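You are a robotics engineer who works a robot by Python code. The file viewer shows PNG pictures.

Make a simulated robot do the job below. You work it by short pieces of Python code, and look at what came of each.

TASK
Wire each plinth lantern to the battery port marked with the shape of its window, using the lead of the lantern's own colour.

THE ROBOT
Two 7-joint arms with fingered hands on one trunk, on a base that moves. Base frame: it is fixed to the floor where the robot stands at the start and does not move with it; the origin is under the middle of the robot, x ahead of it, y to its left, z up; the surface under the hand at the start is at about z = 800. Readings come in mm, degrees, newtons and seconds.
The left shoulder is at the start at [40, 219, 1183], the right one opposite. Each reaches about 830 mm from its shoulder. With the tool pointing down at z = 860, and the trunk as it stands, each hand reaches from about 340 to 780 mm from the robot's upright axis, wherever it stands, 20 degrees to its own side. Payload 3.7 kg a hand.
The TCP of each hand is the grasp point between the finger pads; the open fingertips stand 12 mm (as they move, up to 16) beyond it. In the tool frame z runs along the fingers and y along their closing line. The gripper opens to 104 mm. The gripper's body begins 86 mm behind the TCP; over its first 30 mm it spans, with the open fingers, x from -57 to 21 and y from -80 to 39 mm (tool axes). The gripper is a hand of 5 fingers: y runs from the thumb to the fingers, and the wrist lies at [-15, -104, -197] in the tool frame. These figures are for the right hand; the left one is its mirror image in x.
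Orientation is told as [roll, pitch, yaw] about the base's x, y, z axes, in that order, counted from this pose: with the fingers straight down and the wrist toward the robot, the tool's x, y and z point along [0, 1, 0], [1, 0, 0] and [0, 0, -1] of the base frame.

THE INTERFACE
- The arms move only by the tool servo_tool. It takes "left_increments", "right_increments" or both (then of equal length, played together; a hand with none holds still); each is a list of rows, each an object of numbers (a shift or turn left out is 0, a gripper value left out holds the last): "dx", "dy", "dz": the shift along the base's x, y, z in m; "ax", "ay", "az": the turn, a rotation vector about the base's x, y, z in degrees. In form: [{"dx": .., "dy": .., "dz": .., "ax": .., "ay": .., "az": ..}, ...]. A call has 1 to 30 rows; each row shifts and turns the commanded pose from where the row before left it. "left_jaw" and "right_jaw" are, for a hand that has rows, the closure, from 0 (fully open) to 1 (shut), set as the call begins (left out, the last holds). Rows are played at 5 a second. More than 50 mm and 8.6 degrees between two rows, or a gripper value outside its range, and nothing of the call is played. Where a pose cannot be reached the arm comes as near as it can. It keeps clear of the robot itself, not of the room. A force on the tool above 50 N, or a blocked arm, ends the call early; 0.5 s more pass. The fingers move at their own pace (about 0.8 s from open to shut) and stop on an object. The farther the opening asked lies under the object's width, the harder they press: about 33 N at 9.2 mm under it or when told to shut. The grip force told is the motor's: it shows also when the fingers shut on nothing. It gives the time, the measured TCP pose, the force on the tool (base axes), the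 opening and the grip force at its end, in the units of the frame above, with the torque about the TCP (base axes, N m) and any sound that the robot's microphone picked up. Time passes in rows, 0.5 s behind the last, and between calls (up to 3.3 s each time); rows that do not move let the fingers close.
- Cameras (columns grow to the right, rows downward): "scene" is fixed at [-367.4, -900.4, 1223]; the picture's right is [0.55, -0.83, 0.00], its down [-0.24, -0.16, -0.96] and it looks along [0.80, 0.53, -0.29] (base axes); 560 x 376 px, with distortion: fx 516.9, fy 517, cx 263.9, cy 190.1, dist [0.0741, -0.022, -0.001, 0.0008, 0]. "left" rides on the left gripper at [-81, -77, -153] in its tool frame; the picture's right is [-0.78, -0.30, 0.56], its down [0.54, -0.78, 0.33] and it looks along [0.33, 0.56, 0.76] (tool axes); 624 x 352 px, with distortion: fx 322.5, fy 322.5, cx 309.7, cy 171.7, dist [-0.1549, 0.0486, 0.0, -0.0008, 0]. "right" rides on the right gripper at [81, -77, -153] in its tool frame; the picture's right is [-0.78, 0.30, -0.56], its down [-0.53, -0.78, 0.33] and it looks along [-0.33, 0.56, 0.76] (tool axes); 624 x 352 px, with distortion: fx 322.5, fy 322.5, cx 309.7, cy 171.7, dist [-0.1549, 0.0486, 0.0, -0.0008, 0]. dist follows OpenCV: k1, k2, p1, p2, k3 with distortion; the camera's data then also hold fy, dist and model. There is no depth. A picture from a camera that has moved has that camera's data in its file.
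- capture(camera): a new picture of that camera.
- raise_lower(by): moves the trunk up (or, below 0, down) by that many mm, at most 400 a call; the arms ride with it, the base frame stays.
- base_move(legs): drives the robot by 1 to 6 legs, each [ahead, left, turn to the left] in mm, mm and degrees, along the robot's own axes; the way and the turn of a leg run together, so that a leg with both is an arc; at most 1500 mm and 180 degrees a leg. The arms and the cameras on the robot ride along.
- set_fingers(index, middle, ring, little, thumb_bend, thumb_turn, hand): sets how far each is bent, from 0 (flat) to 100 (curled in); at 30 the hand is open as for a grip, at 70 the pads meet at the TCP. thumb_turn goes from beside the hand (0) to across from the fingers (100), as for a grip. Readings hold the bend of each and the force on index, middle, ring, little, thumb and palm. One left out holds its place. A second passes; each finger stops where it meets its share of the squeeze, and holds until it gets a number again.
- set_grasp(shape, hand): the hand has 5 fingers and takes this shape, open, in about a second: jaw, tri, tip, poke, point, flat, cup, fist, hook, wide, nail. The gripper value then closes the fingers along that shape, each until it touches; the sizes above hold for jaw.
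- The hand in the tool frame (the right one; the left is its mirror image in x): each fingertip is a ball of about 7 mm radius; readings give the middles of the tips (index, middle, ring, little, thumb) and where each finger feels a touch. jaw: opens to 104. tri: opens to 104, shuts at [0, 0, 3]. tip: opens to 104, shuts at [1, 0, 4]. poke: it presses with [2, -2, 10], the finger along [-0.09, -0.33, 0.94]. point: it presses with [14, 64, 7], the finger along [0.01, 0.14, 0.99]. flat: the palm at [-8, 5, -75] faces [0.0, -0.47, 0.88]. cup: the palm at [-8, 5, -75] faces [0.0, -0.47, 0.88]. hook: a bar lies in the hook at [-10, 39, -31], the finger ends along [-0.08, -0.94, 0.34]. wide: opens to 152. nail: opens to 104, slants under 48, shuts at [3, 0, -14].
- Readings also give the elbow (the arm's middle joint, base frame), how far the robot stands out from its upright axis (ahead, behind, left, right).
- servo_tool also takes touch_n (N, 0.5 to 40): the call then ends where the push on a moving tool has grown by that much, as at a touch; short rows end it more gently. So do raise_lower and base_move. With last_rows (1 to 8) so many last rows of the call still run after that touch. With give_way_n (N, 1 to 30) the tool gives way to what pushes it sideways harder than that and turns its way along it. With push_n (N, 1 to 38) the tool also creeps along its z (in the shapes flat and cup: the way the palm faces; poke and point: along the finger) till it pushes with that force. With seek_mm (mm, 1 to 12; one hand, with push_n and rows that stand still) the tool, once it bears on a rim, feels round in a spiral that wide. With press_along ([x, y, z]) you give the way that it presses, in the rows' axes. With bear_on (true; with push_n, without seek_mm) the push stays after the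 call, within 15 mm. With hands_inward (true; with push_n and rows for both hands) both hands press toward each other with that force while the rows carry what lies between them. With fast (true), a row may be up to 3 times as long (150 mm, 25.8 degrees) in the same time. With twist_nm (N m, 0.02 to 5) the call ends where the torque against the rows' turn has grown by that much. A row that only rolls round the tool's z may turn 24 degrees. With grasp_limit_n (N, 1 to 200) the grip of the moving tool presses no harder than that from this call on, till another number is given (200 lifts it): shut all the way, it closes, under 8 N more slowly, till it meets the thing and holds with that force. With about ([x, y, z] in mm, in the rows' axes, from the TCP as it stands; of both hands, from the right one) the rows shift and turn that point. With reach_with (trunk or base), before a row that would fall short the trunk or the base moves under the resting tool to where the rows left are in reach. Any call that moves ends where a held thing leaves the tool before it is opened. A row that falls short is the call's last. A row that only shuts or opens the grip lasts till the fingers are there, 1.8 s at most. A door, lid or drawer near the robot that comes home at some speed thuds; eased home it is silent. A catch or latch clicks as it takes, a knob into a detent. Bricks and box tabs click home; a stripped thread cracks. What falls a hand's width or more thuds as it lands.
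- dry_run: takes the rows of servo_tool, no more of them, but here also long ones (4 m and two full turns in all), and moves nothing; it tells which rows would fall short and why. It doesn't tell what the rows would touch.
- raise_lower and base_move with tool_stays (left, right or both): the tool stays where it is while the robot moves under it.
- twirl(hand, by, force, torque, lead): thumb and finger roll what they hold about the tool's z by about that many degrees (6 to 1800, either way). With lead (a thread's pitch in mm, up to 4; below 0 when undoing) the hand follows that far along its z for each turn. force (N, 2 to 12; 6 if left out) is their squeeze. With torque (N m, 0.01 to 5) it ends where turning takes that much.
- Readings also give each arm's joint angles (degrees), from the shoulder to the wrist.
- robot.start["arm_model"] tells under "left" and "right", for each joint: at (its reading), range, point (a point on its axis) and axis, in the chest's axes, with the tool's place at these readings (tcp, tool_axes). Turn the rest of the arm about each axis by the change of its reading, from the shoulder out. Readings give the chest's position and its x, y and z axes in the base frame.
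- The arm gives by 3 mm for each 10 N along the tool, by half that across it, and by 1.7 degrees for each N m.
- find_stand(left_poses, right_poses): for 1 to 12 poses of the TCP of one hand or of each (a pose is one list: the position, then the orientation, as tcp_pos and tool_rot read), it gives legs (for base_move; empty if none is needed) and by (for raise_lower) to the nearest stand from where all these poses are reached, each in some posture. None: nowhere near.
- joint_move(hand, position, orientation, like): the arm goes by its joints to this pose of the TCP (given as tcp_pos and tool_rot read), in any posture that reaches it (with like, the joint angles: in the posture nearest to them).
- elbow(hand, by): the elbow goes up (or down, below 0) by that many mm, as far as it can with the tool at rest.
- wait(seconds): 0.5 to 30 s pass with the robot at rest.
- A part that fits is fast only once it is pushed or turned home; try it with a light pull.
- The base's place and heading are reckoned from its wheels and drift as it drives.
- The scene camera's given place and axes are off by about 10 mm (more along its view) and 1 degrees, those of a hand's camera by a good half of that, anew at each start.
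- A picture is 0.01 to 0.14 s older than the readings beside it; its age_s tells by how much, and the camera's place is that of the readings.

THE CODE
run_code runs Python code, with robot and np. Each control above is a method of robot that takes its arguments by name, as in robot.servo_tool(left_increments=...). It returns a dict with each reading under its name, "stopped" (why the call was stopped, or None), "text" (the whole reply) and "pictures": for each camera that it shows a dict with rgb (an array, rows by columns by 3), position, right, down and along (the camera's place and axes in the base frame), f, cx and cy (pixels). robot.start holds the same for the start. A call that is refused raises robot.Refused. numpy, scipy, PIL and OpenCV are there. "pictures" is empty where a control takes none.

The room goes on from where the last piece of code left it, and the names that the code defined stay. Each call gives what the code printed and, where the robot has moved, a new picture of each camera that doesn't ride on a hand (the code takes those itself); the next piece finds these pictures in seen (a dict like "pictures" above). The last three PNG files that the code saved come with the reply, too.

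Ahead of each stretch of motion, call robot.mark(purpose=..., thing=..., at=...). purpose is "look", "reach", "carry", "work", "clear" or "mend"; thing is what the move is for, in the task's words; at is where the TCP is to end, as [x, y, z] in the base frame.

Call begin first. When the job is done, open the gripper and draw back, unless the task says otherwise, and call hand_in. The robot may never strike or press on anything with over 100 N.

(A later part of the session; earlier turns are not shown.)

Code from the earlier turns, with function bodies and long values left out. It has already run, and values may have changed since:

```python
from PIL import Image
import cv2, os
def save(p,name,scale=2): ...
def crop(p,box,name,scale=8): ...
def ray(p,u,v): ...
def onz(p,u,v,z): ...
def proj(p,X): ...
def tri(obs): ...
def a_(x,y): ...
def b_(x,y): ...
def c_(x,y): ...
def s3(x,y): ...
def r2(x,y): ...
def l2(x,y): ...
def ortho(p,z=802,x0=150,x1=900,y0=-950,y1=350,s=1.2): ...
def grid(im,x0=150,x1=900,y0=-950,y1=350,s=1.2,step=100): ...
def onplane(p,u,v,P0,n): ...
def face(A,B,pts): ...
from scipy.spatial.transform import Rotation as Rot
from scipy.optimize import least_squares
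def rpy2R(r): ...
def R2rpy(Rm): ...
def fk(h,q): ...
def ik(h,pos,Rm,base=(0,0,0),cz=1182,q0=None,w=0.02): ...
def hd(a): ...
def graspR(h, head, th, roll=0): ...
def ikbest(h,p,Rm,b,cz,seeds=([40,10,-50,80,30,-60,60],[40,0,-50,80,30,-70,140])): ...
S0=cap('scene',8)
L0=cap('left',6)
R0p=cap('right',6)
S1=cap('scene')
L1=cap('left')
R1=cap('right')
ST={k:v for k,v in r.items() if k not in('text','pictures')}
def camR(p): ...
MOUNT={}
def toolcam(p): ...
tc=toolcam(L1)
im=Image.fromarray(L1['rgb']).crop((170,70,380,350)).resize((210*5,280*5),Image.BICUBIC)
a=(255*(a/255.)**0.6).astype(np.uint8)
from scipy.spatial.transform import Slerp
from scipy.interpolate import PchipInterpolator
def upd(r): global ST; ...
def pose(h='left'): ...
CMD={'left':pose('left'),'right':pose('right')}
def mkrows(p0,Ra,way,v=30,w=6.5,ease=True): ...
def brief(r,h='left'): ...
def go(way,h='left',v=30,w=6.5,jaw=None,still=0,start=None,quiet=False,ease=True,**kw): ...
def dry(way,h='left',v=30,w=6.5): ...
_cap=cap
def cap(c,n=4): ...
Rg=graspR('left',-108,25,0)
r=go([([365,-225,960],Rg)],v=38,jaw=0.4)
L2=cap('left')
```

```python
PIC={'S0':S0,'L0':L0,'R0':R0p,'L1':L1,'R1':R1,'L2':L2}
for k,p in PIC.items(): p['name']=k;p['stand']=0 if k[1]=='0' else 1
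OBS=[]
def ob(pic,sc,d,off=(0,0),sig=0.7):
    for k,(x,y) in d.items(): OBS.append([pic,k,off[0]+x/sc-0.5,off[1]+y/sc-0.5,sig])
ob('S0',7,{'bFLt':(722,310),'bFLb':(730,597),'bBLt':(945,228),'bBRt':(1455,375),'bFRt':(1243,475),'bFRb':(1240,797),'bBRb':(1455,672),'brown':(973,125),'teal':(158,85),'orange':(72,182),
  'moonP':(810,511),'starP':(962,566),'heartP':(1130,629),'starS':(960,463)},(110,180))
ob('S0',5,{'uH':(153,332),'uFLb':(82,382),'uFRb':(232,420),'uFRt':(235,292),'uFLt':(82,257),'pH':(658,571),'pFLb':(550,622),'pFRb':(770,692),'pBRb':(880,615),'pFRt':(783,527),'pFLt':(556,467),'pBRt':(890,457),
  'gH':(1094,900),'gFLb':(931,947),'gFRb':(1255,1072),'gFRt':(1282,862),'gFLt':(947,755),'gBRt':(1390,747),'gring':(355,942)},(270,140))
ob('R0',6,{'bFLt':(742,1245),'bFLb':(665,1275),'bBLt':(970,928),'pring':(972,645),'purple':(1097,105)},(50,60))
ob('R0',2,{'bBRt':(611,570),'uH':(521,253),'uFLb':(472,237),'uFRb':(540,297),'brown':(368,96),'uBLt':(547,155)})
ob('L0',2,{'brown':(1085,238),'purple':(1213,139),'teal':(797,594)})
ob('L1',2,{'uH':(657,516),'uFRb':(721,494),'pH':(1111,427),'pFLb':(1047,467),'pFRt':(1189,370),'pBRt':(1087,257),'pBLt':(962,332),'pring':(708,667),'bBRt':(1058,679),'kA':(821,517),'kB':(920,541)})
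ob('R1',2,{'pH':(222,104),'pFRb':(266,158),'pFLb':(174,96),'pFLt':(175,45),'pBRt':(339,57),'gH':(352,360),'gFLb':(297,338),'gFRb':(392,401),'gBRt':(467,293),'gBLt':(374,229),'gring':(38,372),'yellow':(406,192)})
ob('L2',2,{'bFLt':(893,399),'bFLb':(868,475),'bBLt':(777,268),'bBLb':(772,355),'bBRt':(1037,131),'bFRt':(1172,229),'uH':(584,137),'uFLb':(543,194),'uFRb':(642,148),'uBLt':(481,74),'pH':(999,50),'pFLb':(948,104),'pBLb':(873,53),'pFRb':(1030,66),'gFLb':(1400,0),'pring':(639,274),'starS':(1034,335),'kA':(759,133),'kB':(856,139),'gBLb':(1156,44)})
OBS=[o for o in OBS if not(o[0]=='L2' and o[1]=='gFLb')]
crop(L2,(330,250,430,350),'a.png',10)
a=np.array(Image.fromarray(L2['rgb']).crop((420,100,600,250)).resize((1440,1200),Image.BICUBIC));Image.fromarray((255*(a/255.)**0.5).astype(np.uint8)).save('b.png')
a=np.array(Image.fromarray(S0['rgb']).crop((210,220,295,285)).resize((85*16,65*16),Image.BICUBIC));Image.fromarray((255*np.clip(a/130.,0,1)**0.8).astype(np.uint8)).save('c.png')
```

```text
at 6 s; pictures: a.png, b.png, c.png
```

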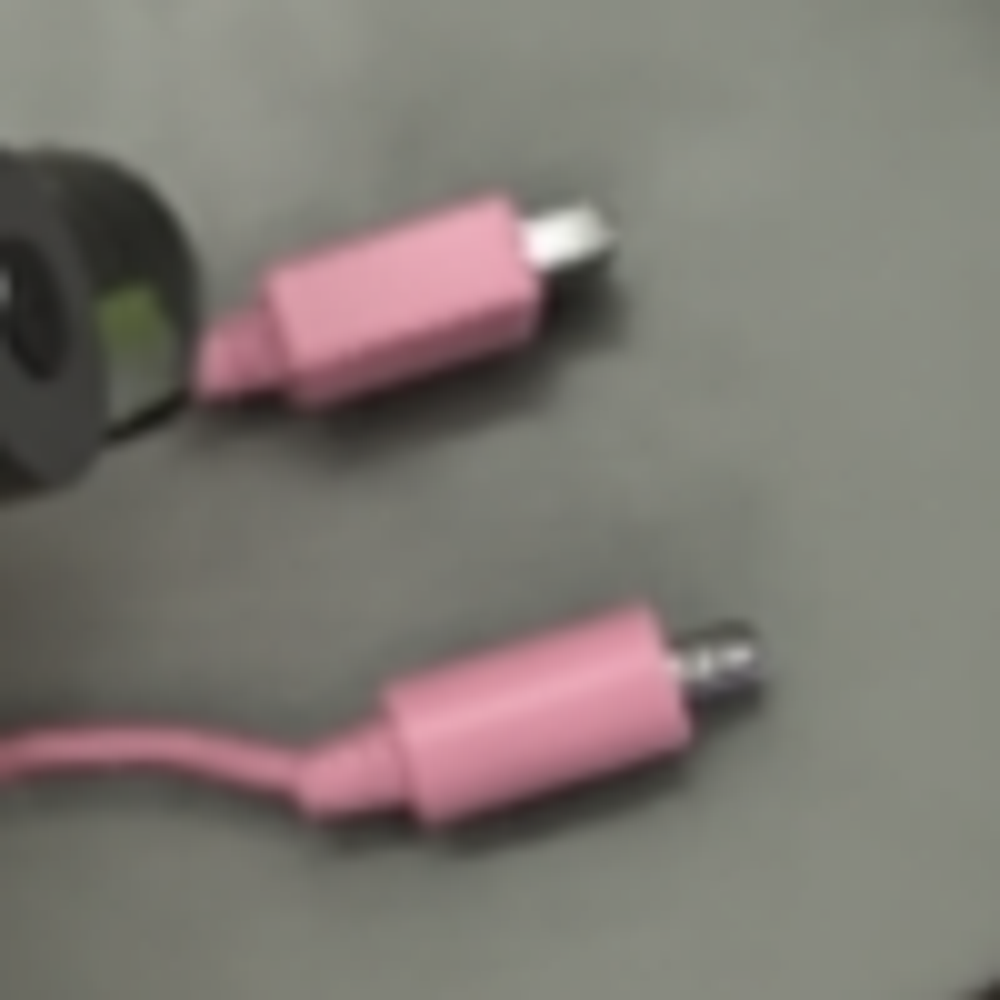

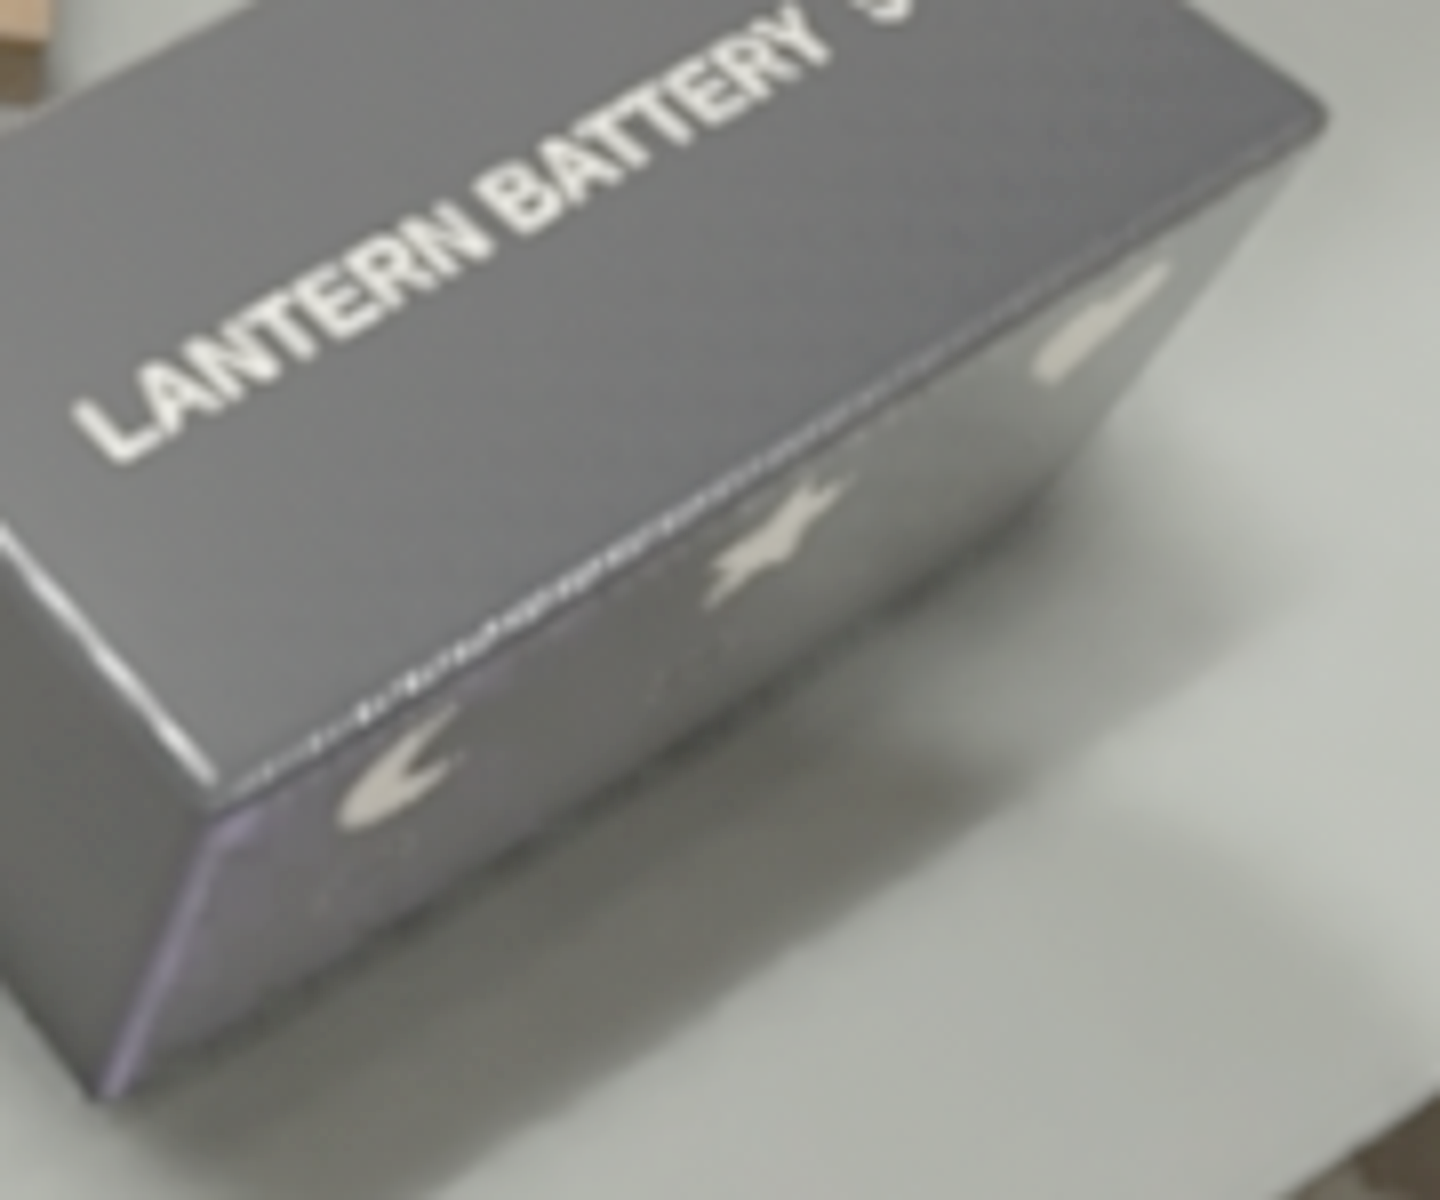

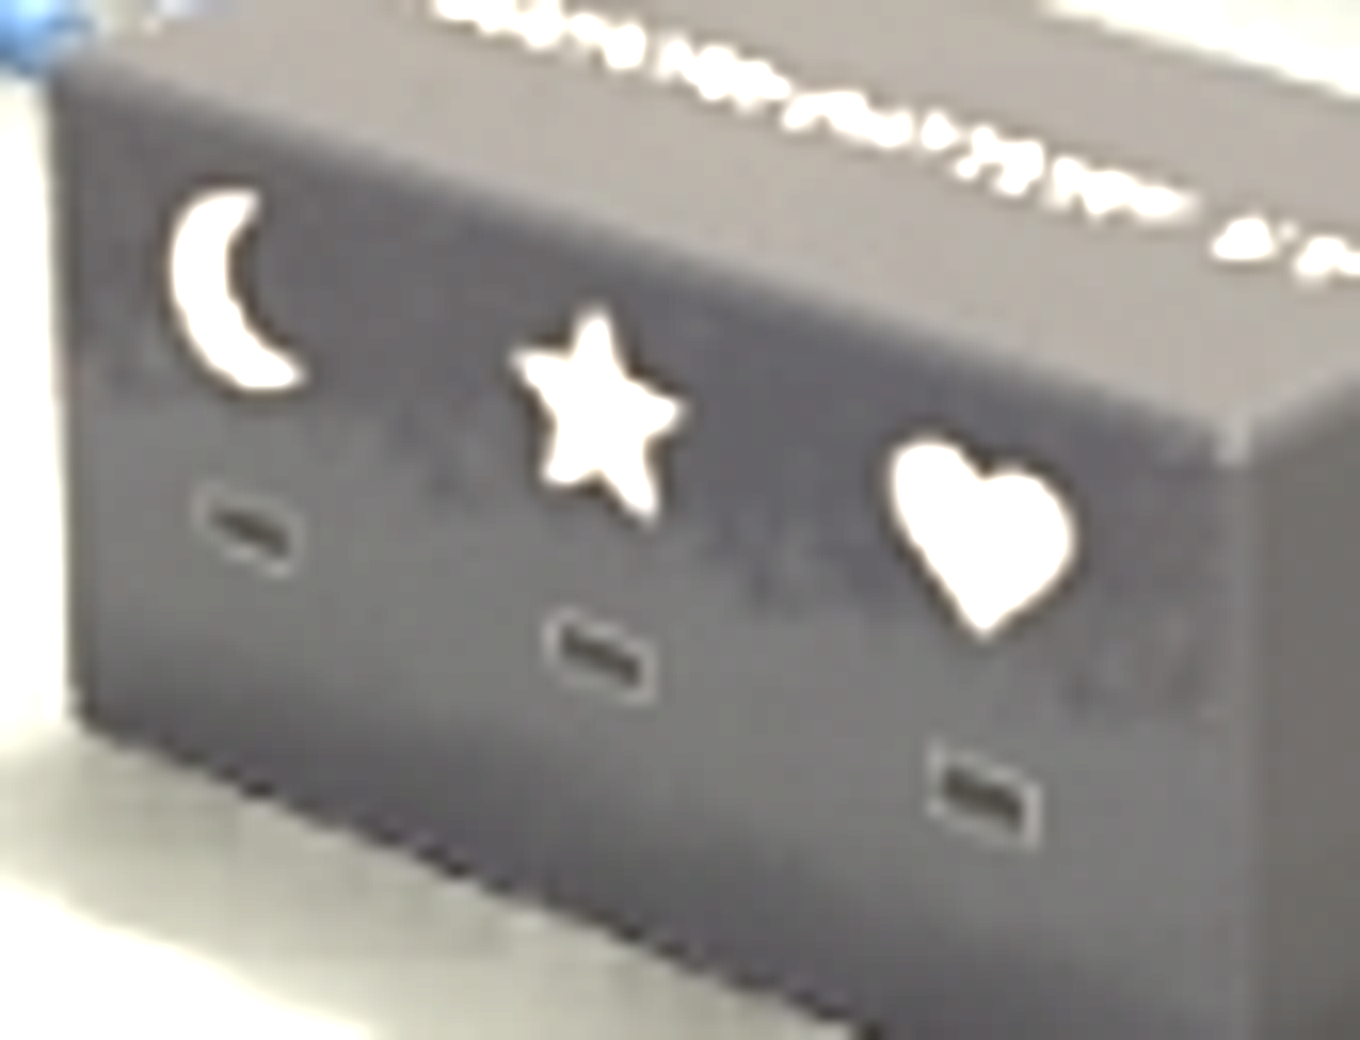

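```python
TOBS=[]  # (cam, point in tool frame, u, v, sigma)
def tob(pic,sc,d,off=(0,0),sig=1.5):
    p=PIC[pic];ft=p['st'][p['cam']+'_fingertips']
    for i,(x,y) in d.items(): TOBS.append([p['cam'],np.array(ft[i],float),off[0]+x/sc-0.5,off[1]+y/sc-0.5,sig])
tob('L1',5,{0:(628,350),1:(535,415),2:(428,462)},(170,70))
tob('L2',2,{0:(606,322),1:(567,348),2:(520,367)})
tob('R1',2,{0:(648,309),1:(684,334),2:(726,354)})
def pj(p,pos,Rc,X):
    c=(np.atleast_2d(X)-pos)@Rc;x=c[:,0]/c[:,2];y=c[:,1]/c[:,2];q=x*x+y*y;k1,k2,p1,p2,k3=p['dist'];f=1+k1*q+k2*q*q
    return np.stack([p['f']*(x*f+2*p1*x*y+p2*(q+2*x*x))+p['cx'],p['fy']*(y*f+p1*(q+2*y*y)+2*p2*x*y)+p['cy']],1)
rv=lambda a: Rot.from_rotvec(np.radians(a)).as_matrix()
def orth(M):
    U,_,Vt=np.linalg.svd(M);return U@Vt
for h,p in (('left',L2),('right',R1)):
    Ms=[]
    for q in PIC.values():
        if q['cam']==h:
            Rt=rpy2R(q['st'][h+'_tool_rot']);Ms.append((Rt.T@(q['position']-q['st'][h+'_tcp_pos']),Rt.T@camR(q)))
    print(h,[m[0] for m in Ms])
    MOUNT[h]=(np.array([-81. if h=='left' else 81.,-77,-153]),orth(np.mean([m[1] for m in Ms],0)))
# parameters: name -> (value, prior sigma or None)
PAR={}
def addp(n,v,s=None): PAR[n]=[np.atleast_1d(np.array(v,float)),None if s is None else (np.atleast_1d(np.array(v,float)).copy(),np.array(s,float))]
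addp('c_scene',[0]*6,[10,10,15,1,1,1]);addp('c_left',[0]*6,[5,5,7,.6,.6,.6]);addp('c_right',[0]*6,[5,5,7,.6,.6,.6])
addp('drift0',[0,0,0],[8,8,.7]);addp('zt',800,10)
addp('b',[325,-412,-9]);addp('bdim',[180,90,86]);addp('u',[625,-347,-9]);addp('p',[510,-635,-9]);addp('g',[355,-815,-9]);addp('ldim',[90,90,65]);addp('hh',[35,35,56,62],[5,5,5,10])
for k,v in {'brown':(705,-155),'purple':(718,-260),'teal':(590,150),'orange':(490,85),'pring':(522,-315),'gring':(265,-625),'yellow':(570,-780)}.items(): addp(k,v)
addp('kA',[560,-455,818]);addp('kB',[510,-500,818])
def V(): return {k:v[0] for k,v in PAR.items()}
def boxpt(v,o,a,l,z):  # a: into the box from the front face, l: to the left, z: over the table
    x,y,hh=v[o];c,s=np.cos(np.radians(hh)),np.sin(np.radians(hh));return np.array([x+a*c-l*s,y+a*s+l*c,v['zt'][0]+z])
def point(v,k):
    if k in v: return v[k] if len(v[k])==3 else np.r_[v[k],v['zt'][0]+3.5]
    if k in('moonP','starP','heartP'): return boxpt(v,'b',0,{'moonP':1,'starP':0,'heartP':-1}[k]*v['hh'][2],v['hh'][0])
    if k=='starS': return boxpt(v,'b',0,0,v['hh'][3])
    if k[1]=='H': return boxpt(v,k[0],0,0,v['hh'][1])
    W,D,H=v['bdim'] if k[0]=='b' else v['ldim']
    return boxpt(v,k[0],0 if k[1]=='F' else D,W/2 if k[2]=='L' else -W/2,H if k[3]=='t' else 0)
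def campose(v,p):
    Rc=orth(camR(p));pos=np.array(p['position'],float);e=v['c_'+p['cam']]
    pos=pos+Rc@e[:3];Rc=Rc@rv(e[3:])
    if p['cam']!='scene':
        n=v.get('n_'+p.get('name',''))
        if n is not None: pos=pos+n[:3];Rc=rv(n[3:])@Rc
        d=v.get('drift%d'%p['stand'])
        if d is not None:
            Rz=rv([0,0,d[2]]);pos=Rz@pos+[d[0],d[1],0];Rc=Rz@Rc
    return pos,Rc
def mountpose(v,h):
    t,Rm=MOUNT[h];e=v['c_'+h];return t+Rm@e[:3],Rm@rv(e[3:])
EOBS=[] # edge observations (pic, function(v)->Nx3 points, uv, normal, sigma)
def solve(verbose=True,free=None):
    for k,p in PIC.items():
        if p['cam']!='scene' and 'n_'+k not in PAR: addp('n_'+k,[0]*6,[.7,.7,.7,.15,.15,.15])
    ks=list(PAR) if free is None else free;sz=np.cumsum([0]+[len(PAR[k][0]) for k in ks])
    def un(x):
        v=V();v.update({k:x[sz[i]:sz[i+1]] for i,k in enumerate(ks)});return v
    def f(x):
        v=un(x);cp={k:campose(v,p) for k,p in PIC.items()};res=[];pts={}
        for pic,k,u,w,s in OBS:
            if k not in pts: pts[k]=point(v,k)
            res.append((pj(PIC[pic],*cp[pic],pts[k])[0]-[u,w])/s)
        mp={h:mountpose(v,h) for h in('left','right')}
        for h,X,u,w,s in TOBS: res.append((pj(L0,*mp[h],X)[0]-[u,w])/s)
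        for pic,fn,uv,nn,s in EOBS: res.append(((pj(PIC[pic],*cp[pic],fn(v))-uv)*nn).sum(1)/s)
        res=np.concatenate(res);res=np.sign(res)*np.sqrt(8*np.log1p(res**2/8))
        return np.r_[res,np.concatenate([np.atleast_1d((v[k]-PAR[k][1][0])/PAR[k][1][1]) for k in PAR if PAR[k][1] is not None])]
    s=least_squares(f,np.concatenate([PAR[k][0] for k in ks]),max_nfev=30)
    v=un(s.x);sd=np.sqrt(np.diag(np.linalg.pinv(s.jac.T@s.jac)))
    for i,k in enumerate(ks):
        PAR[k][0]=v[k].copy()
        if verbose and (verbose==2 or not k.startswith('n_')): print(k,np.array2string(v[k],precision=2),'+-',np.array2string(sd[sz[i]:sz[i+1]],precision=2))
    for i,o in enumerate(OBS):
        e=pj(PIC[o[0]],*campose(v,PIC[o[0]]),point(v,o[1]))[0]-o[2:4]
        if verbose and np.linalg.norm(e)>1.5: print('  out',o[0],o[1],e)
    if verbose: print('tips',[ (pj(L0,*mountpose(v,h),X)[0]-[u,w]).round(1).tolist() for h,X,u,w,s_ in TOBS]);print('cost',s.cost,len(s.fun))
solve(2)
```

```text
left [array([ -79.5,  -74.5, -151.6]), array([ -79.4,  -76.1, -151.3]), array([ -79. ,  -77. , -154.5])]
right [array([  79.4,  -78.8, -152.6]), array([  80.4,  -77.6, -152.3])]
c_scene [ 3.81  1.84  5.86 -0.3   0.36  1.04] +- [4.41 2.96 3.13 0.13 0.23 0.15]
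c_left [-0.62  9.18 -5.13 -0.26  0.17 -0.22] +- [1.08 0.86 2.42 0.19 0.23 0.2 ]
c_right [-0.65  0.01 -6.49  0.01  0.37 -0.31] +- [1.43 1.32 3.06 0.29 0.27 0.21]
drift0 [ 3.78  0.43 -0.16] +- [2.29 2.63 0.24]
zt [801.6] +- [2.53]
b [ 324.46 -415.59   -8.23] +- [1.81 1.1  0.25]
bdim [176.11  87.47  81.16] +- [0.85 0.6  0.78]
u [ 634.32 -351.24   -8.6 ] +- [2.39 1.14 0.56]
p [ 492.4  -636.08   -9.48] +- [2.42 1.28 0.35]
g [ 339.8  -807.96  -10.73] +- [2.43 1.79 0.44]
ldim [87.1  86.84 61.88] +- [0.5  0.65 0.58]
hh [33.41 32.67 55.14 61.45] +- [0.99 0.6  1.12 1.14]
brown [ 705.49 -153.29] +- [2.85 1.82]
purple [ 717.66 -258.7 ] +- [3.01 1.82]
teal [583.91 149.49] +- [3.26 2.46]
orange [485.15  89.33] +- [5.07 5.61]
pring [ 523.62 -315.98] +- [2.15 1.14]
gring [ 256.46 -626.86] +- [2.11 1.72]
yellow [ 520.09 -795.17] +- [3.35 2.11]
kA [ 561.36 -454.71  817.53] +- [2.45 1.27 2.88]
kB [ 508.71 -499.93  816.75] +- [2.35 1.29 2.83]
n_L0 [-0.04 -0.21  0.13 -0.1  -0.01 -0.05] +- [0.69 0.69 0.69 0.13 0.14 0.15]
n_R0 [ 0.07  0.21  0.27  0.05 -0.08  0.07] +- [0.69 0.68 0.68 0.14 0.13 0.14]
n_L1 [-0.03  0.03  0.2   0.06 -0.05 -0.02] +- [0.66 0.67 0.66 0.13 0.12 0.13]
n_R1 [ 0.08 -0.05 -0.12 -0.06  0.05 -0.03] +- [0.68 0.68 0.68 0.14 0.13 0.14]
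n_L2 [-0.09  0.03 -0.48  0.05  0.09  0.03] +- [0.66 0.69 0.66 0.13 0.12 0.12]
  out L1 pH [ 0.1 -2. ]
  out L1 bBRt [0.8 7.4]
  out L2 bFLt [1.1 2.5]
  out L2 starS [-1.5 -0.9]
tips [[-2.4, -1.0], [-0.1, -0.9], [-0.2, -1.0], [-0.5, 0.6], [0.8, 0.2], [1.8, 2.6], [0.2, 0.6], [0.2, -0.1], [-0.5, 0.3]]
cost 57.566784632045554 252
at 6 s; pictures: none, as the robot has not moved
```

```python
from scipy.ndimage import map_coordinates,gaussian_filter
addp('rr',[2.5,1.5],[1,1])
def boxedges(v,o):
    W,D,H=v['bdim'] if o=='b' else v['ldim'];r=v['rr'][0 if o=='b' else 1]
    x,y,hh=v[o];Rz=rv([0,0,hh]);c=np.array([x,y,v['zt'][0]])+Rz@[D/2,0,H/2]
    return c,Rz,np.array([D,W,H])/2,r
def edgepts(v,o,ax,s1,s2,ts,cam):
    c,Rz,hs,r=boxedges(v,o);i,j=[k for k in range(3) if k!=ax]
    P_=np.zeros((len(ts),3));P_[:,ax]=ts*(hs[ax]-r);P_[:,i]=s1*(hs[i]-r);P_[:,j]=s2*(hs[j]-r)
    cl=Rz.T@(cam-c);e=np.eye(3)[ax];n=np.cross(e,P_[0]-cl);n/=np.linalg.norm(n)
    if n[i]*s1+n[j]*s2<0:n=-n
    return (P_+r*n)@Rz.T+c
def feat(p,o):
    a=p['rgb'].astype(float)
    if o=='b': return -a.mean(2)
    R_,G_,B_=a[...,0],a[...,1],a[...,2]
    return {'u':B_-R_,'p':R_-G_,'g':G_-(R_+B_)/2}[o]*1.5
def findedges(pic,objs,rad=2.5,draw=None):
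    global EOBS
    p=PIC[pic];v=V();cp=campose(v,p);out=[]
    for o in objs:
        F=feat(p,o);c,Rz,hs,r=boxedges(v,o);cl=Rz.T@(cp[0]-c)
        for ax in range(3):
            i,j=[k for k in range(3) if k!=ax]
            for s1 in(-1,1):
                for s2 in(-1,1):
                    if (s1*cl[i]>hs[i])==(s2*cl[j]>hs[j]):continue
                    if o=='b' and j==2 and s2<0: bott=True
                    else: bott=False
                    ts=np.linspace(-.85,.85,12);X=edgepts(v,o,ax,s1,s2,ts,cp[0]);uv=pj(p,*cp,X)
                    if ((X-cp[0])@cp[1][:,2]).min()<30: continue
                    tg=np.gradient(uv,axis=0);tg/=np.linalg.norm(tg,axis=1)[:,None];nn=np.stack([tg[:,1],-tg[:,0]],1)
                    if (nn*(uv-pj(p,*cp,c))).sum()<0: nn=-nn
                    keep=[];U=[]
                    for k in range(len(ts)):
                        if not(4<uv[k,0]<F.shape[1]-5 and 4<uv[k,1]<F.shape[0]-5):continue
                        d=np.arange(-rad-2,rad+2.01,.1);pr=np.mean([map_coordinates(F,(uv[k]+t*tg[k]+d[:,None]*nn[k]).T[::-1],order=1,mode='nearest') for t in(-1.5,-.5,.5,1.5)],0)
                        g=-np.gradient(gaussian_filter(pr,6),.1);m=np.argmax(np.where(abs(d)<=rad,g,-1e9))
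                        if g[m]<9 or abs(d[m])>rad-.15: continue
                        keep.append(k);U.append(uv[k]+d[m]*nn[k])
                    if len(keep)>=3:
                        fn=lambda v,o=o,ax=ax,s1=s1,s2=s2,t=ts[keep],cam=cp[0].copy():edgepts(v,o,ax,s1,s2,t,cam)
                        out.append((pic,fn,np.array(U),nn[keep],1.2 if bott else .5))
    EOBS=[e for e in EOBS if e[0]!=pic]+out
def blob(p,u,w,rad=4,sign=-1):
    a=p['rgb'].astype(float).mean(2)*sign
    for it in range(4):
        yy,xx=np.mgrid[int(w)-rad-3:int(w)+rad+5,int(u)-rad-3:int(u)+rad+5];d=np.hypot(xx-u,yy-w);A=a[yy,xx]
        bg=np.median(A[(d>rad)&(d<rad+2)]);W_=np.clip(A-bg-0.25*(A[d<=rad].max()-bg),0,None)*(d<=rad)
        u,w=(W_*xx).sum()/W_.sum(),(W_*yy).sum()/W_.sum()
    return u,w
for o in OBS:
    if o[1][1:]=='H' or o[1] in('moonP','starP','heartP'):
        u,w=blob(PIC[o[0]],o[2],o[3],3 if o[1][-1]=='H' else 4);print(o[0],o[1],round(u-o[2],2),round(w-o[3],2));o[2:5]=[u,w,.25]
    elif o[1][0] in 'bupg' and o[1][1] in 'FB': o[4]=4
OBS=[o for o in OBS if not(o[0]=='L1' and o[1]=='bBRt')]
VIS={'S0':'bupg','R0':'bu','L1':'up','R1':'pg','L2':'bupg'}
def showfit(pic,name,box=None,sc=2,pts=None):
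    p=PIC[pic];v=V();cp=campose(v,p);box=box or (0,0,p['rgb'].shape[1],p['rgb'].shape[0])
    im=Image.fromarray(p['rgb']).crop(box);a=np.array(im.resize((im.width*sc,im.height*sc),Image.BICUBIC))
    T=lambda u:(int(round((u[0]+.5-box[0])*sc-.5)),int(round((u[1]+.5-box[1])*sc-.5)))
    for e in EOBS:
        if e[0]==pic:
            for u in e[2]:cv2.circle(a,T(u),1,(255,255,0),-1)
            for u in pj(p,*cp,e[1](v)):cv2.circle(a,T(u),1,(255,0,0),-1)
    for k in('moonP','starP','heartP','uH','pH','gH'): cv2.circle(a,T(pj(p,*cp,point(v,k))[0]),1,(0,255,255),-1)
    if pts is not None:
        for u in pj(p,*cp,np.array(pts)):cv2.circle(a,T(u),2,(255,0,0),-1)
    Image.fromarray(a).save(name)
for it in range(2):
    for k,o in VIS.items(): findedges(k,o,2.5 if it==0 else 1.5)
    solve(it==1)
showfit('S0','a.png',(200,140,560,376),4);showfit('L2','b.png',(220,0,624,260),4)
```

```text
S0 moonP 0.13 0.18
S0 starP 0.13 0.19
S0 heartP 0.02 -0.01
S0 uH -0.01 0.28
S0 pH -0.02 0.09
S0 gH 0.17 0.02
R0 uH -0.19 -0.13
L1 uH 0.39 0.42
L1 pH 2.07 4.46
R1 pH -0.14 0.67
R1 gH 0.16 0.03
L2 uH 0.14 0.32
L2 pH 0.06 0.21
c_scene [-2.93 -0.57  3.77 -0.43  0.76  1.06] +- [3.36 1.99 2.08 0.06 0.17 0.09]
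c_left [-0.64  9.66 -3.66 -0.11  0.15 -0.27] +- [0.79 0.69 2.02 0.14 0.15 0.17]
c_right [ 0.22 -0.12 -4.06  0.01  0.22 -0.07] +- [1.09 1.03 2.55 0.21 0.19 0.17]
drift0 [ 4.51  0.27 -0.25] +- [1.82 2.22 0.19]
zt [799.64] +- [2.3]
b [ 324.32 -414.82   -8.54] +- [1.49 0.9  0.2 ]
bdim [178.68  88.97  84.32] +- [0.75 0.5  0.57]
u [ 634.6  -351.86   -9.13] +- [1.99 0.89 0.23]
p [ 493.06 -635.96   -9.94] +- [1.99 1.   0.21]
g [ 339.82 -808.15  -10.81] +- [2.03 1.44 0.23]
ldim [89.57 90.08 64.59] +- [0.32 0.36 0.36]
hh [34.76 34.17 54.99 63.79] +- [0.56 0.29 0.44 0.98]
brown [ 708.51 -154.72] +- [2.41 1.5 ]
purple [ 720.37 -260.5 ] +- [2.54 1.49]
teal [587.08 148.95] +- [2.71 2.22]
orange [488.78  90.12] +- [4.62 5.07]
pring [ 525.54 -316.81] +- [1.9  1.03]
gring [ 258.76 -625.75] +- [1.8  1.51]
yellow [ 522.45 -795.54] +- [2.89 1.84]
kA [ 562.63 -455.36  817.01] +- [2.14 1.12 2.71]
kB [ 510.01 -500.5   816.2 ] +- [2.01 1.13 2.66]
rr [2.34 3.7 ] +- [0.79 0.42]
  out S0 bBRt [ 1.  -1.2]
  out S0 gBRt [ 1.3 -1.3]
  out R0 bFLt [-2.6  0.1]
  out R0 bFLb [-1.7  0.3]
  out R0 bBLt [-0.1 -2. ]
  out R0 bBRt [1.8 0. ]
  out R0 uBLt [ 0.3 -1.8]
  out L1 uFRb [1.1 1.5]
  out L1 pH [-1.6 -5.8]
  out L1 pFLb [-1.7  1.7]
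  out L1 pFRt [2.2 0.2]
  out L1 pBRt [ 0.3 -2.6]
  out L1 pBLt [-1.4 -1.4]
  out R1 pFRb [-0.4  2.2]
  out R1 pFLb [-1.4  1.2]
  out R1 pBRt [ 1.3 -1. ]
  out R1 gFLb [-1.8  2. ]
  out R1 gBRt [ 1.9 -1. ]
  out R1 gBLt [ 0.4 -2.5]
  out L2 bFLt [-0.2  3.1]
  out L2 bFLb [-2.7  1.5]
  out L2 bBLt [-2.  -1.1]
  out L2 bBRt [ 0.6 -1.7]
  out L2 bFRt [ 2.7 -0.7]
  out L2 uFLb [-0.7  1.5]
  out L2 uFRb [1.7 0.3]
  out L2 uBLt [-1.3 -1.2]
  out L2 pFLb [-1.9  2. ]
  out L2 pBLb [-1.5 -0. ]
  out L2 pFRb [-0.8  1.9]
  out L2 gBLb [-1.8  0.1]
tips [[-2.3, -1.1], [-0.1, -0.9], [-0.4, -1.0], [-0.4, 0.6], [0.7, 0.3], [1.6, 2.8], [-0.1, 0.6], [0.2, -0.1], [-0.2, 0.3]]
cost 89.75926205974001 1006
at 6 s; pictures: a.png, b.png
```

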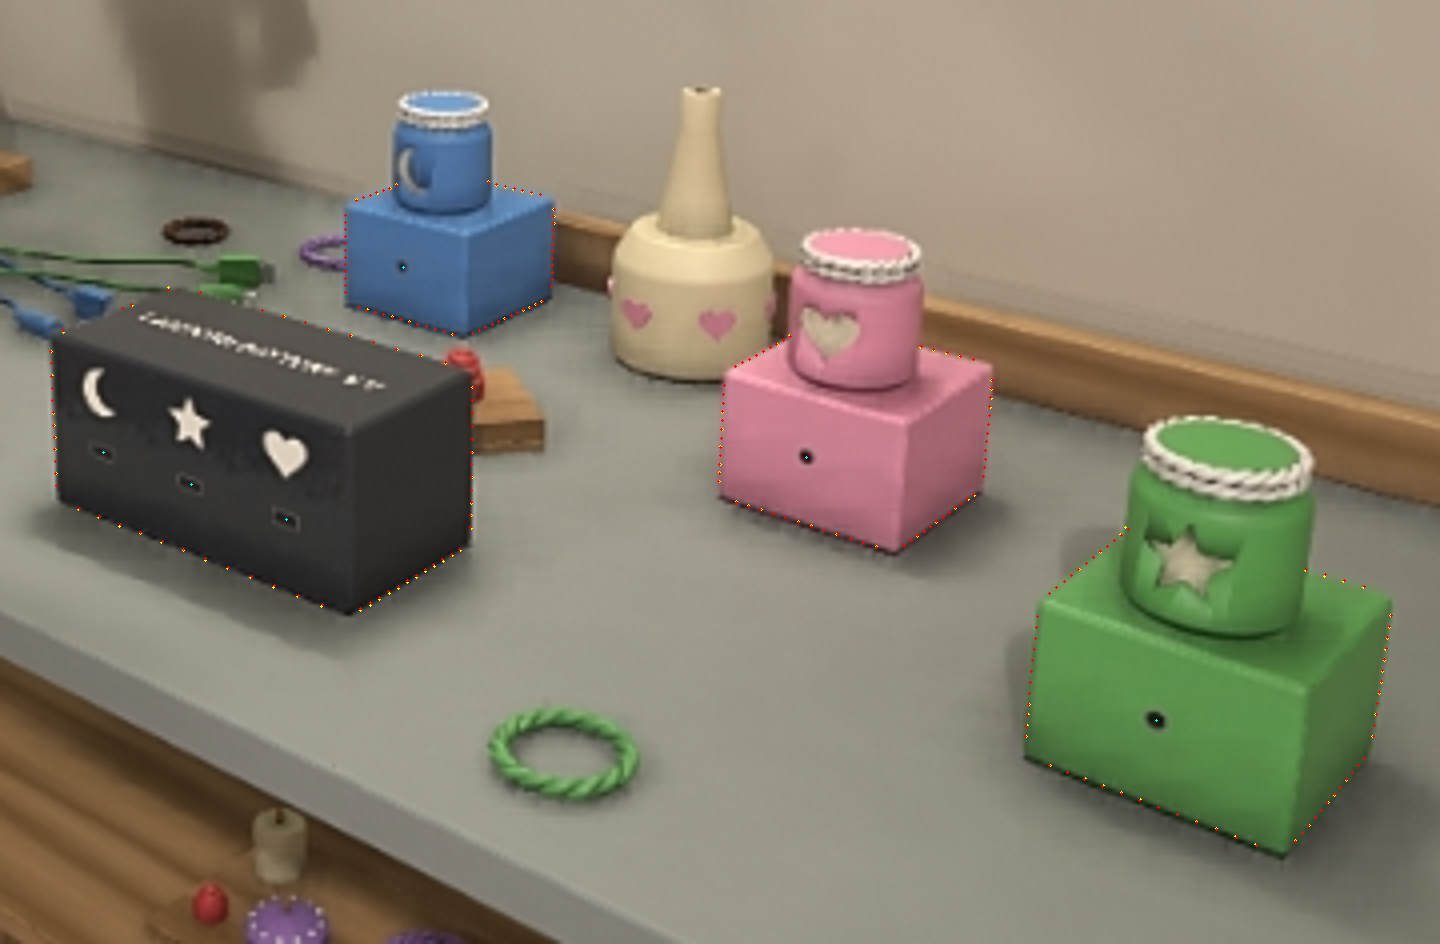

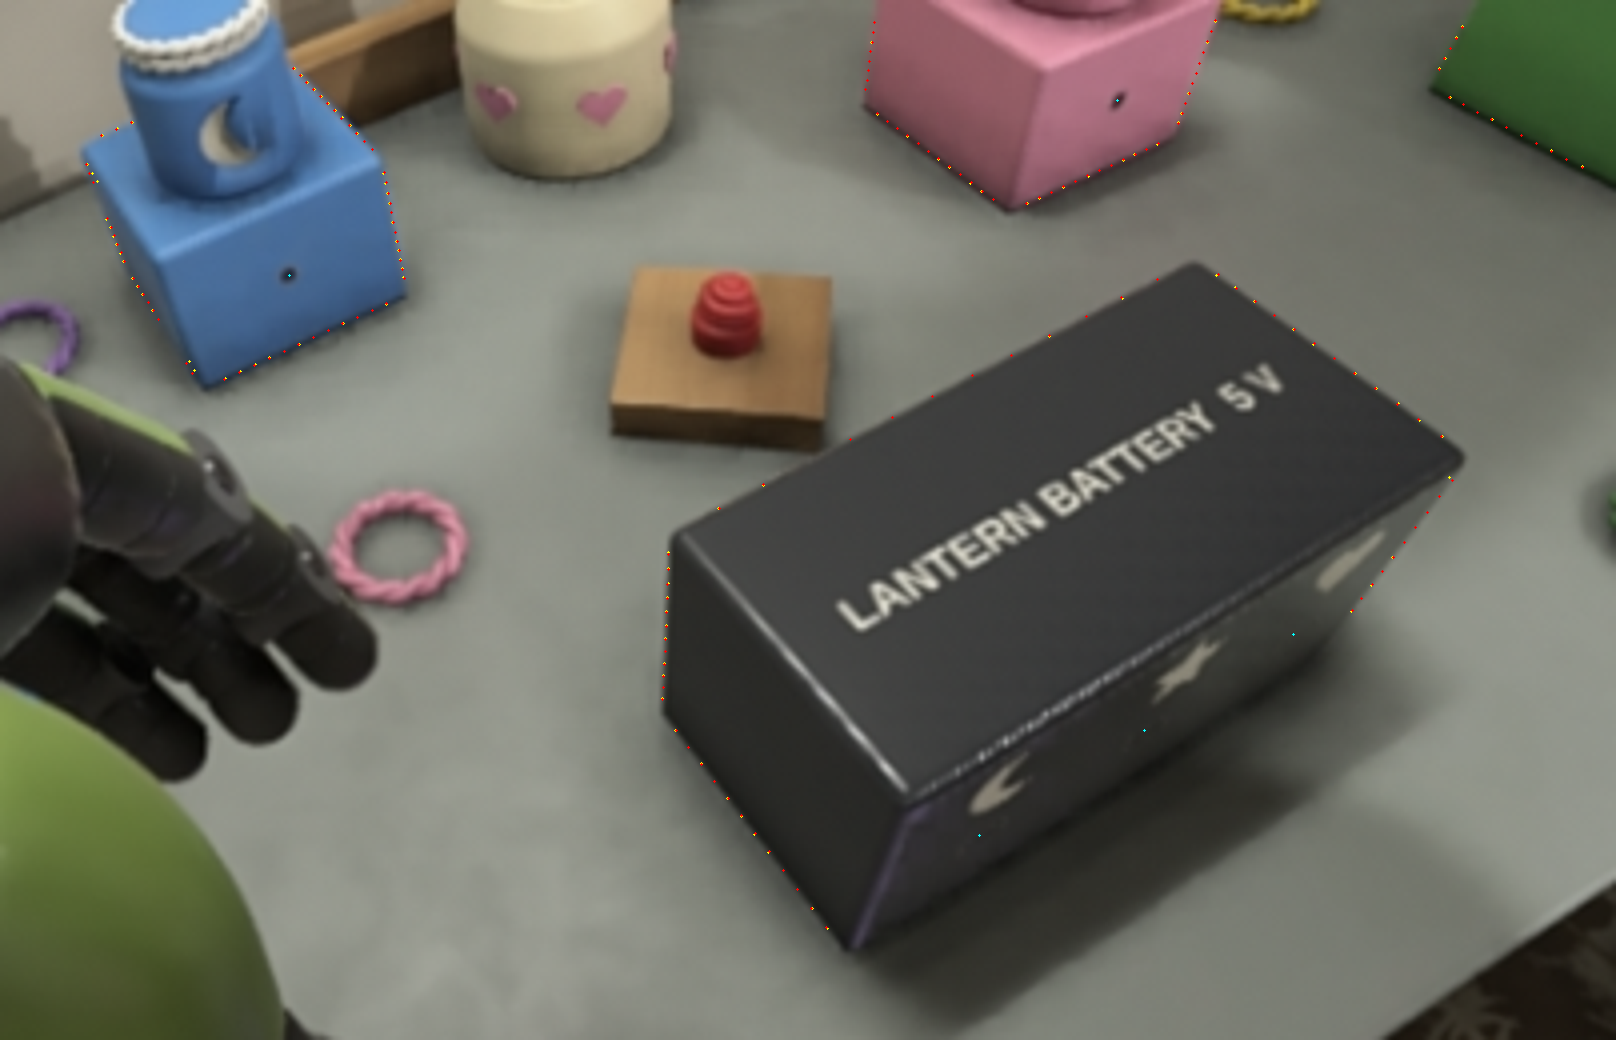

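```python
OBS=[o for o in OBS if not(o[0]=='L1' and o[1]=='pH')]
for k,val,s in [('bdim',[180,90,85],.3),('ldim',[90,90,65],.3),('hh',[35,35,55,64],[.3,.3,.3,3])]: PAR[k][1]=(np.array(val,float),np.array(s,float))
solve(True)
def cc(pic):
    p=PIC[pic] if isinstance(pic,str) else pic
    pos,Rc=campose(V(),p);q=dict(p);q['position']=pos;q['right'],q['down'],q['along']=Rc.T;return q
def O(pic,x,y,sc=2,off=(0,0)): return (cc(pic),off[0]+x/sc-.5,off[1]+y/sc-.5)
l=lambda x,y:O('L2',x,y,10,(330,250));b=lambda x,y:O('R0',x,y,6,(50,60));a=lambda x,y:O('S0',x,y,7,(110,180))
for n,o in {'usb top back far':[l(268,272),b(345,1035),a(510,453)],'top front far':[l(503,192),b(418,1118),a(553,482)],'top front near':[l(538,283),b(385,1152),a(522,490)],'top back near':[l(297,372),b(312,1068),a(478,460)],
 'tip':[l(612,240),b(422,1165),a(549,522)],'tail':[l(205,375),b(300,1022)],'btip':[l(762,665),b(263,1288),a(422,568)],'btail':[l(303,795),b(135,1137),a(349,503)],'bfront':[l(672,672),b(245,1260),a(408,560)],'bback':[l(405,760),b(168,1172)]}.items(): print(n,*tri(o))
crop(S0,(150,235,200,270),'a.png',24);crop(R0p,(60,215,130,285),'b.png',16)
```

```text
c_scene [-2.47  0.3   2.   -0.44  0.75  1.05] +- [3.27 1.69 1.69 0.04 0.16 0.07]
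c_left [-0.64  9.8  -3.25 -0.08  0.13 -0.3 ] +- [0.78 0.67 1.95 0.14 0.15 0.16]
c_right [ 0.33 -0.13 -3.81 -0.01  0.24 -0.11] +- [1.09 1.02 2.52 0.21 0.19 0.17]
drift0 [ 4.78  1.31 -0.26] +- [1.81 2.12 0.18]
zt [797.87] +- [1.83]
b [ 324.44 -414.95   -8.48] +- [1.42 0.88 0.19]
bdim [179.88  89.81  84.98] +- [0.26 0.23 0.24]
u [ 635.94 -351.63   -9.09] +- [1.67 0.88 0.23]
p [ 494.07 -636.51   -9.99] +- [1.81 0.86 0.21]
g [ 340.52 -809.24  -10.8 ] +- [1.94 1.15 0.23]
ldim [89.9  90.28 64.97] +- [0.17 0.2  0.2 ]
hh [35.08 34.54 55.03 64.25] +- [0.25 0.18 0.24 0.84]
brown [ 710.02 -153.93] +- [2.09 1.41]
purple [ 721.95 -260.06] +- [2.21 1.47]
teal [588.12 150.64] +- [2.58 1.9 ]
orange [489.74  91.73] +- [4.47 4.82]
pring [ 526.6  -316.53] +- [1.68 1.02]
gring [ 259.19 -626.29] +- [1.76 1.41]
yellow [ 523.77 -796.62] +- [2.7  1.62]
kA [ 563.74 -455.44  815.43] +- [1.92 1.12 2.39]
kB [ 510.97 -500.72  814.62] +- [1.82 1.11 2.34]
rr [3.43 3.83] +- [0.51 0.31]
  out S0 bFLt [-1.5 -0.7]
  out S0 bBLt [-0.3 -1.5]
  out S0 bBRt [ 1.3 -1.3]
  out S0 gBRt [ 1.4 -1.3]
  out R0 bFLt [-2.8  0.3]
  out R0 bFLb [-1.9  0.5]
  out R0 bBLt [-0.  -2.2]
  out R0 bBRt [ 2.1 -0. ]
  out R0 uBLt [ 0.3 -1.8]
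  out L1 uFRb [1.2 1.5]
  out L1 pFLb [-1.8  1.7]
  out L1 pFRt [2.2 0.2]
  out L1 pBRt [ 0.4 -2.7]
  out L1 pBLt [-1.4 -1.5]
  out R1 pFRb [-0.5  2.3]
  out R1 pFLb [-1.4  1.1]
  out R1 pBRt [ 1.3 -0.9]
  out R1 gFLb [-1.9  1.9]
  out R1 gBRt [ 1.9 -0.9]
  out R1 gBLt [ 0.4 -2.5]
  out L2 bFLt [-0.2  3.5]
  out L2 bFLb [-2.8  1.9]
  out L2 bBLt [-2.5 -1.3]
  out L2 bBLb [-1.6  0.7]
  out L2 bBRt [ 0.6 -2.2]
  out L2 bFRt [ 3.2 -1. ]
  out L2 uFLb [-0.7  1.5]
  out L2 uFRb [1.7 0.3]
  out L2 uBLt [-1.3 -1.2]
  out L2 pFLb [-2.   2.1]
  out L2 pFRb [-0.8  2. ]
  out L2 gBLb [-1.8  0.2]
tips [[-2.2, -1.2], [-0.0, -1.0], [-0.3, -1.1], [-0.3, 0.6], [0.8, 0.3], [1.6, 2.7], [-0.3, 0.5], [-0.0, -0.2], [-0.4, 0.3]]
cost 69.7374841421226 1010
usb top back far [ 352.  -237.6  816.1] [0.0, 0.5, 0.5]
top front far [ 343.8 -260.5  815.2] [0.3, 0.6, 0.4]
top front near [ 334.3 -257.7  815.6] [1.0, 1.1, 0.2]
top back near [ 342.3 -234.5  816.6] [0.9, 0.9, 0.3]
tip [ 335.3 -266.7  807.8] [0.3, 0.3, 0.2]
tail [ 350.2 -227.1  808.1] [0.6, 0.6]
btip [ 297.3 -251.9  805.2] [1.2, 0.6, 1.3]
btail [ 313.3 -211.3  809.2] [1.1, 0.7, 0.6]
bfront [ 301.1 -244.9  804.6] [0.2, 0.1, 0.2]
bback [ 310.9 -220.5  796.1] [0.0, 0.0]
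at 6 s; pictures: a.png, b.png
```

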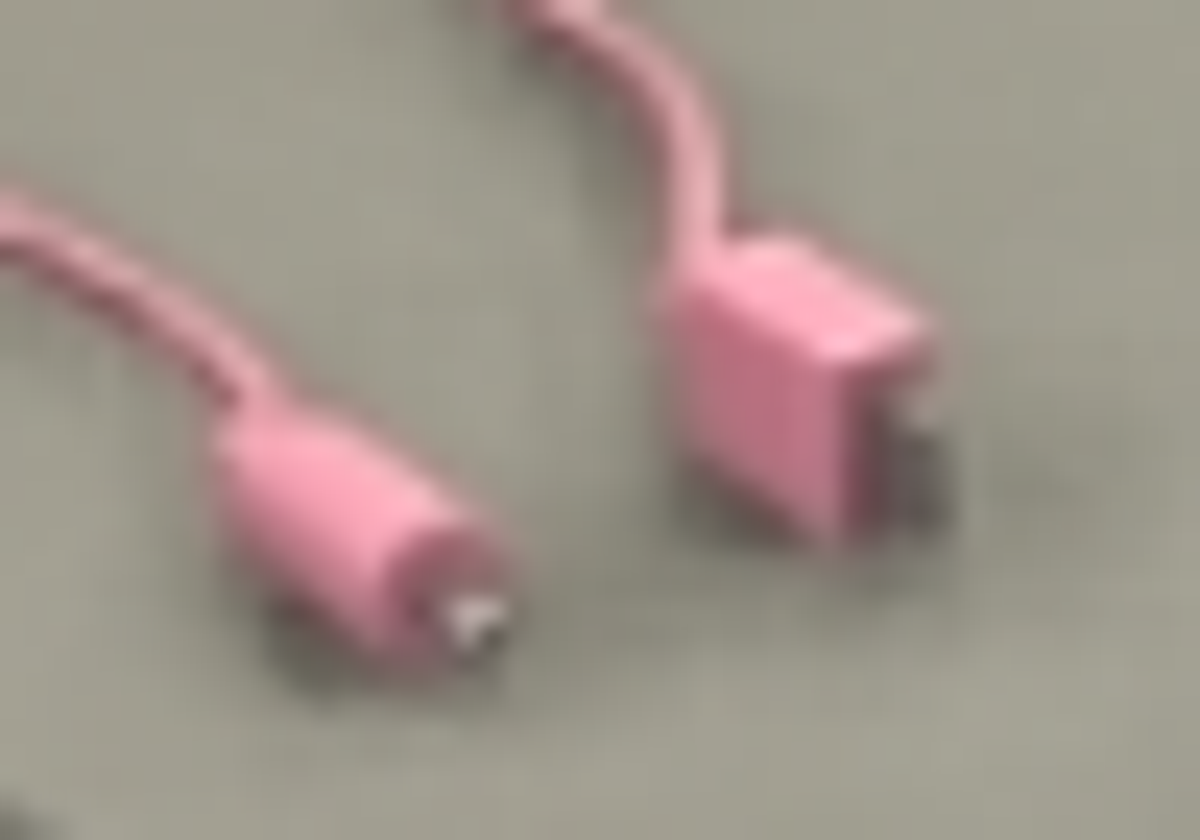

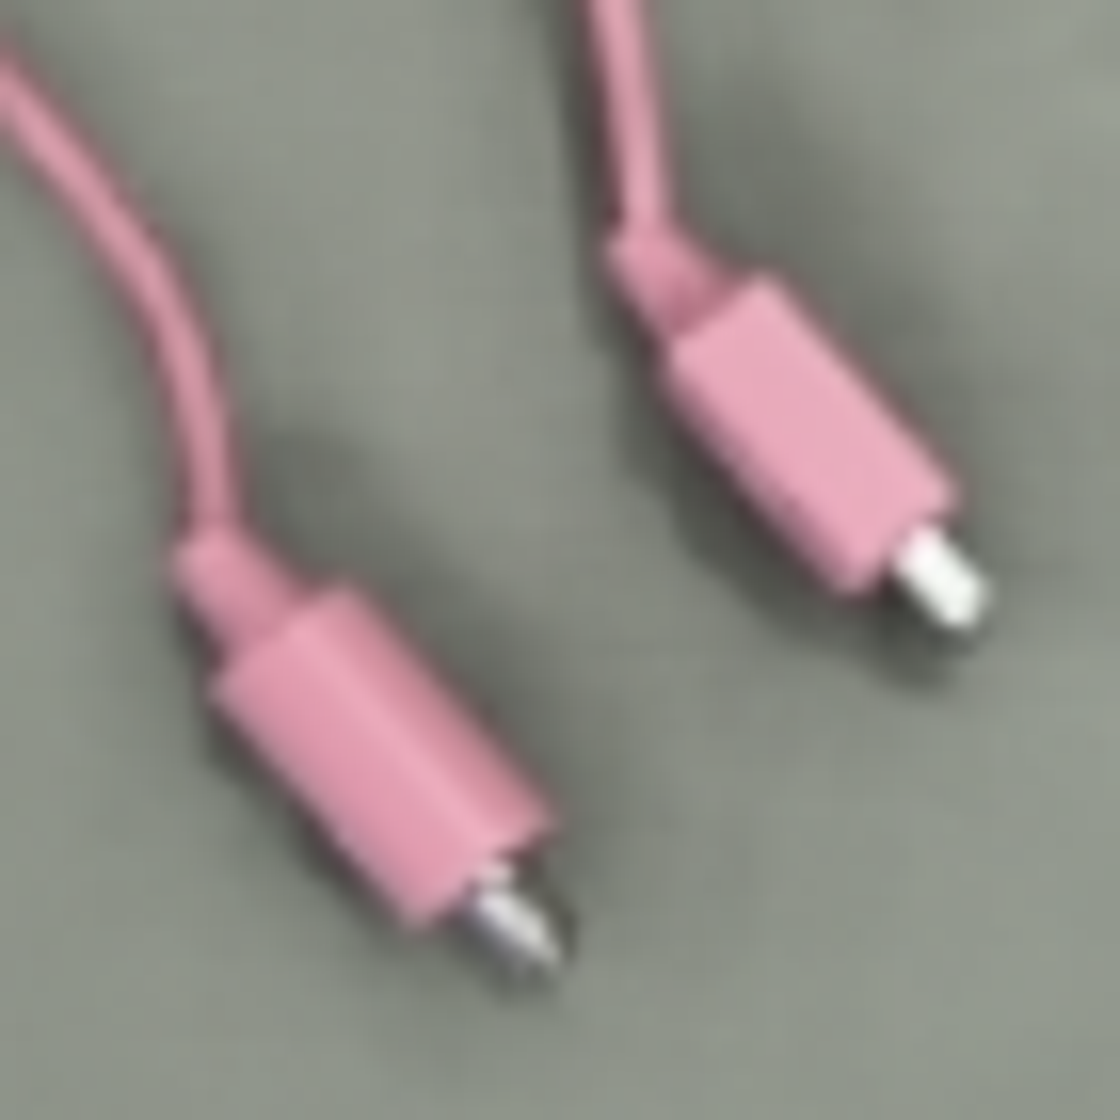

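```python
robot.mark(purpose='reach',thing='pink lead, flat plug',at=[343,-247,812])
r=upd(robot.set_grasp(shape='tip',hand='left'));brief(r);print(r['left_bend'])
L3=cap('left');save(L3,'left.png')
```

```text
t 7.3 stopped: None
   tcp_pos [365.1, -223.0, 960.3]
   tool_rot [-25.0, -0.3, -17.8]
   wrist_force [-0.8, 0.0, 0.1]
   moment [-0.03, -0.01, 0.03]
   opening 98.3
   grasp_force 0.1
   finger forces [0.0, 0.1, 0.1, 0.0, 0.0, 0.1]
   fingertips [[0.1, 58.1, 3.4], [9.4, -4.1, -46.2], [25.4, -7.1, -51.3], [36.5, -9.0, -57.8], [-0.4, -60.3, 1.5]]
   joint angles [-14.4, 66.7, 19.4, 123.0, 83.4, -62.4, 22.5]
   elbow [46.2, 40.5, 1060.7]
[31.0, 92.0, 92.0, 93.0, 33.0, 97.0]
at 7 s; pictures: scene, left.png
```

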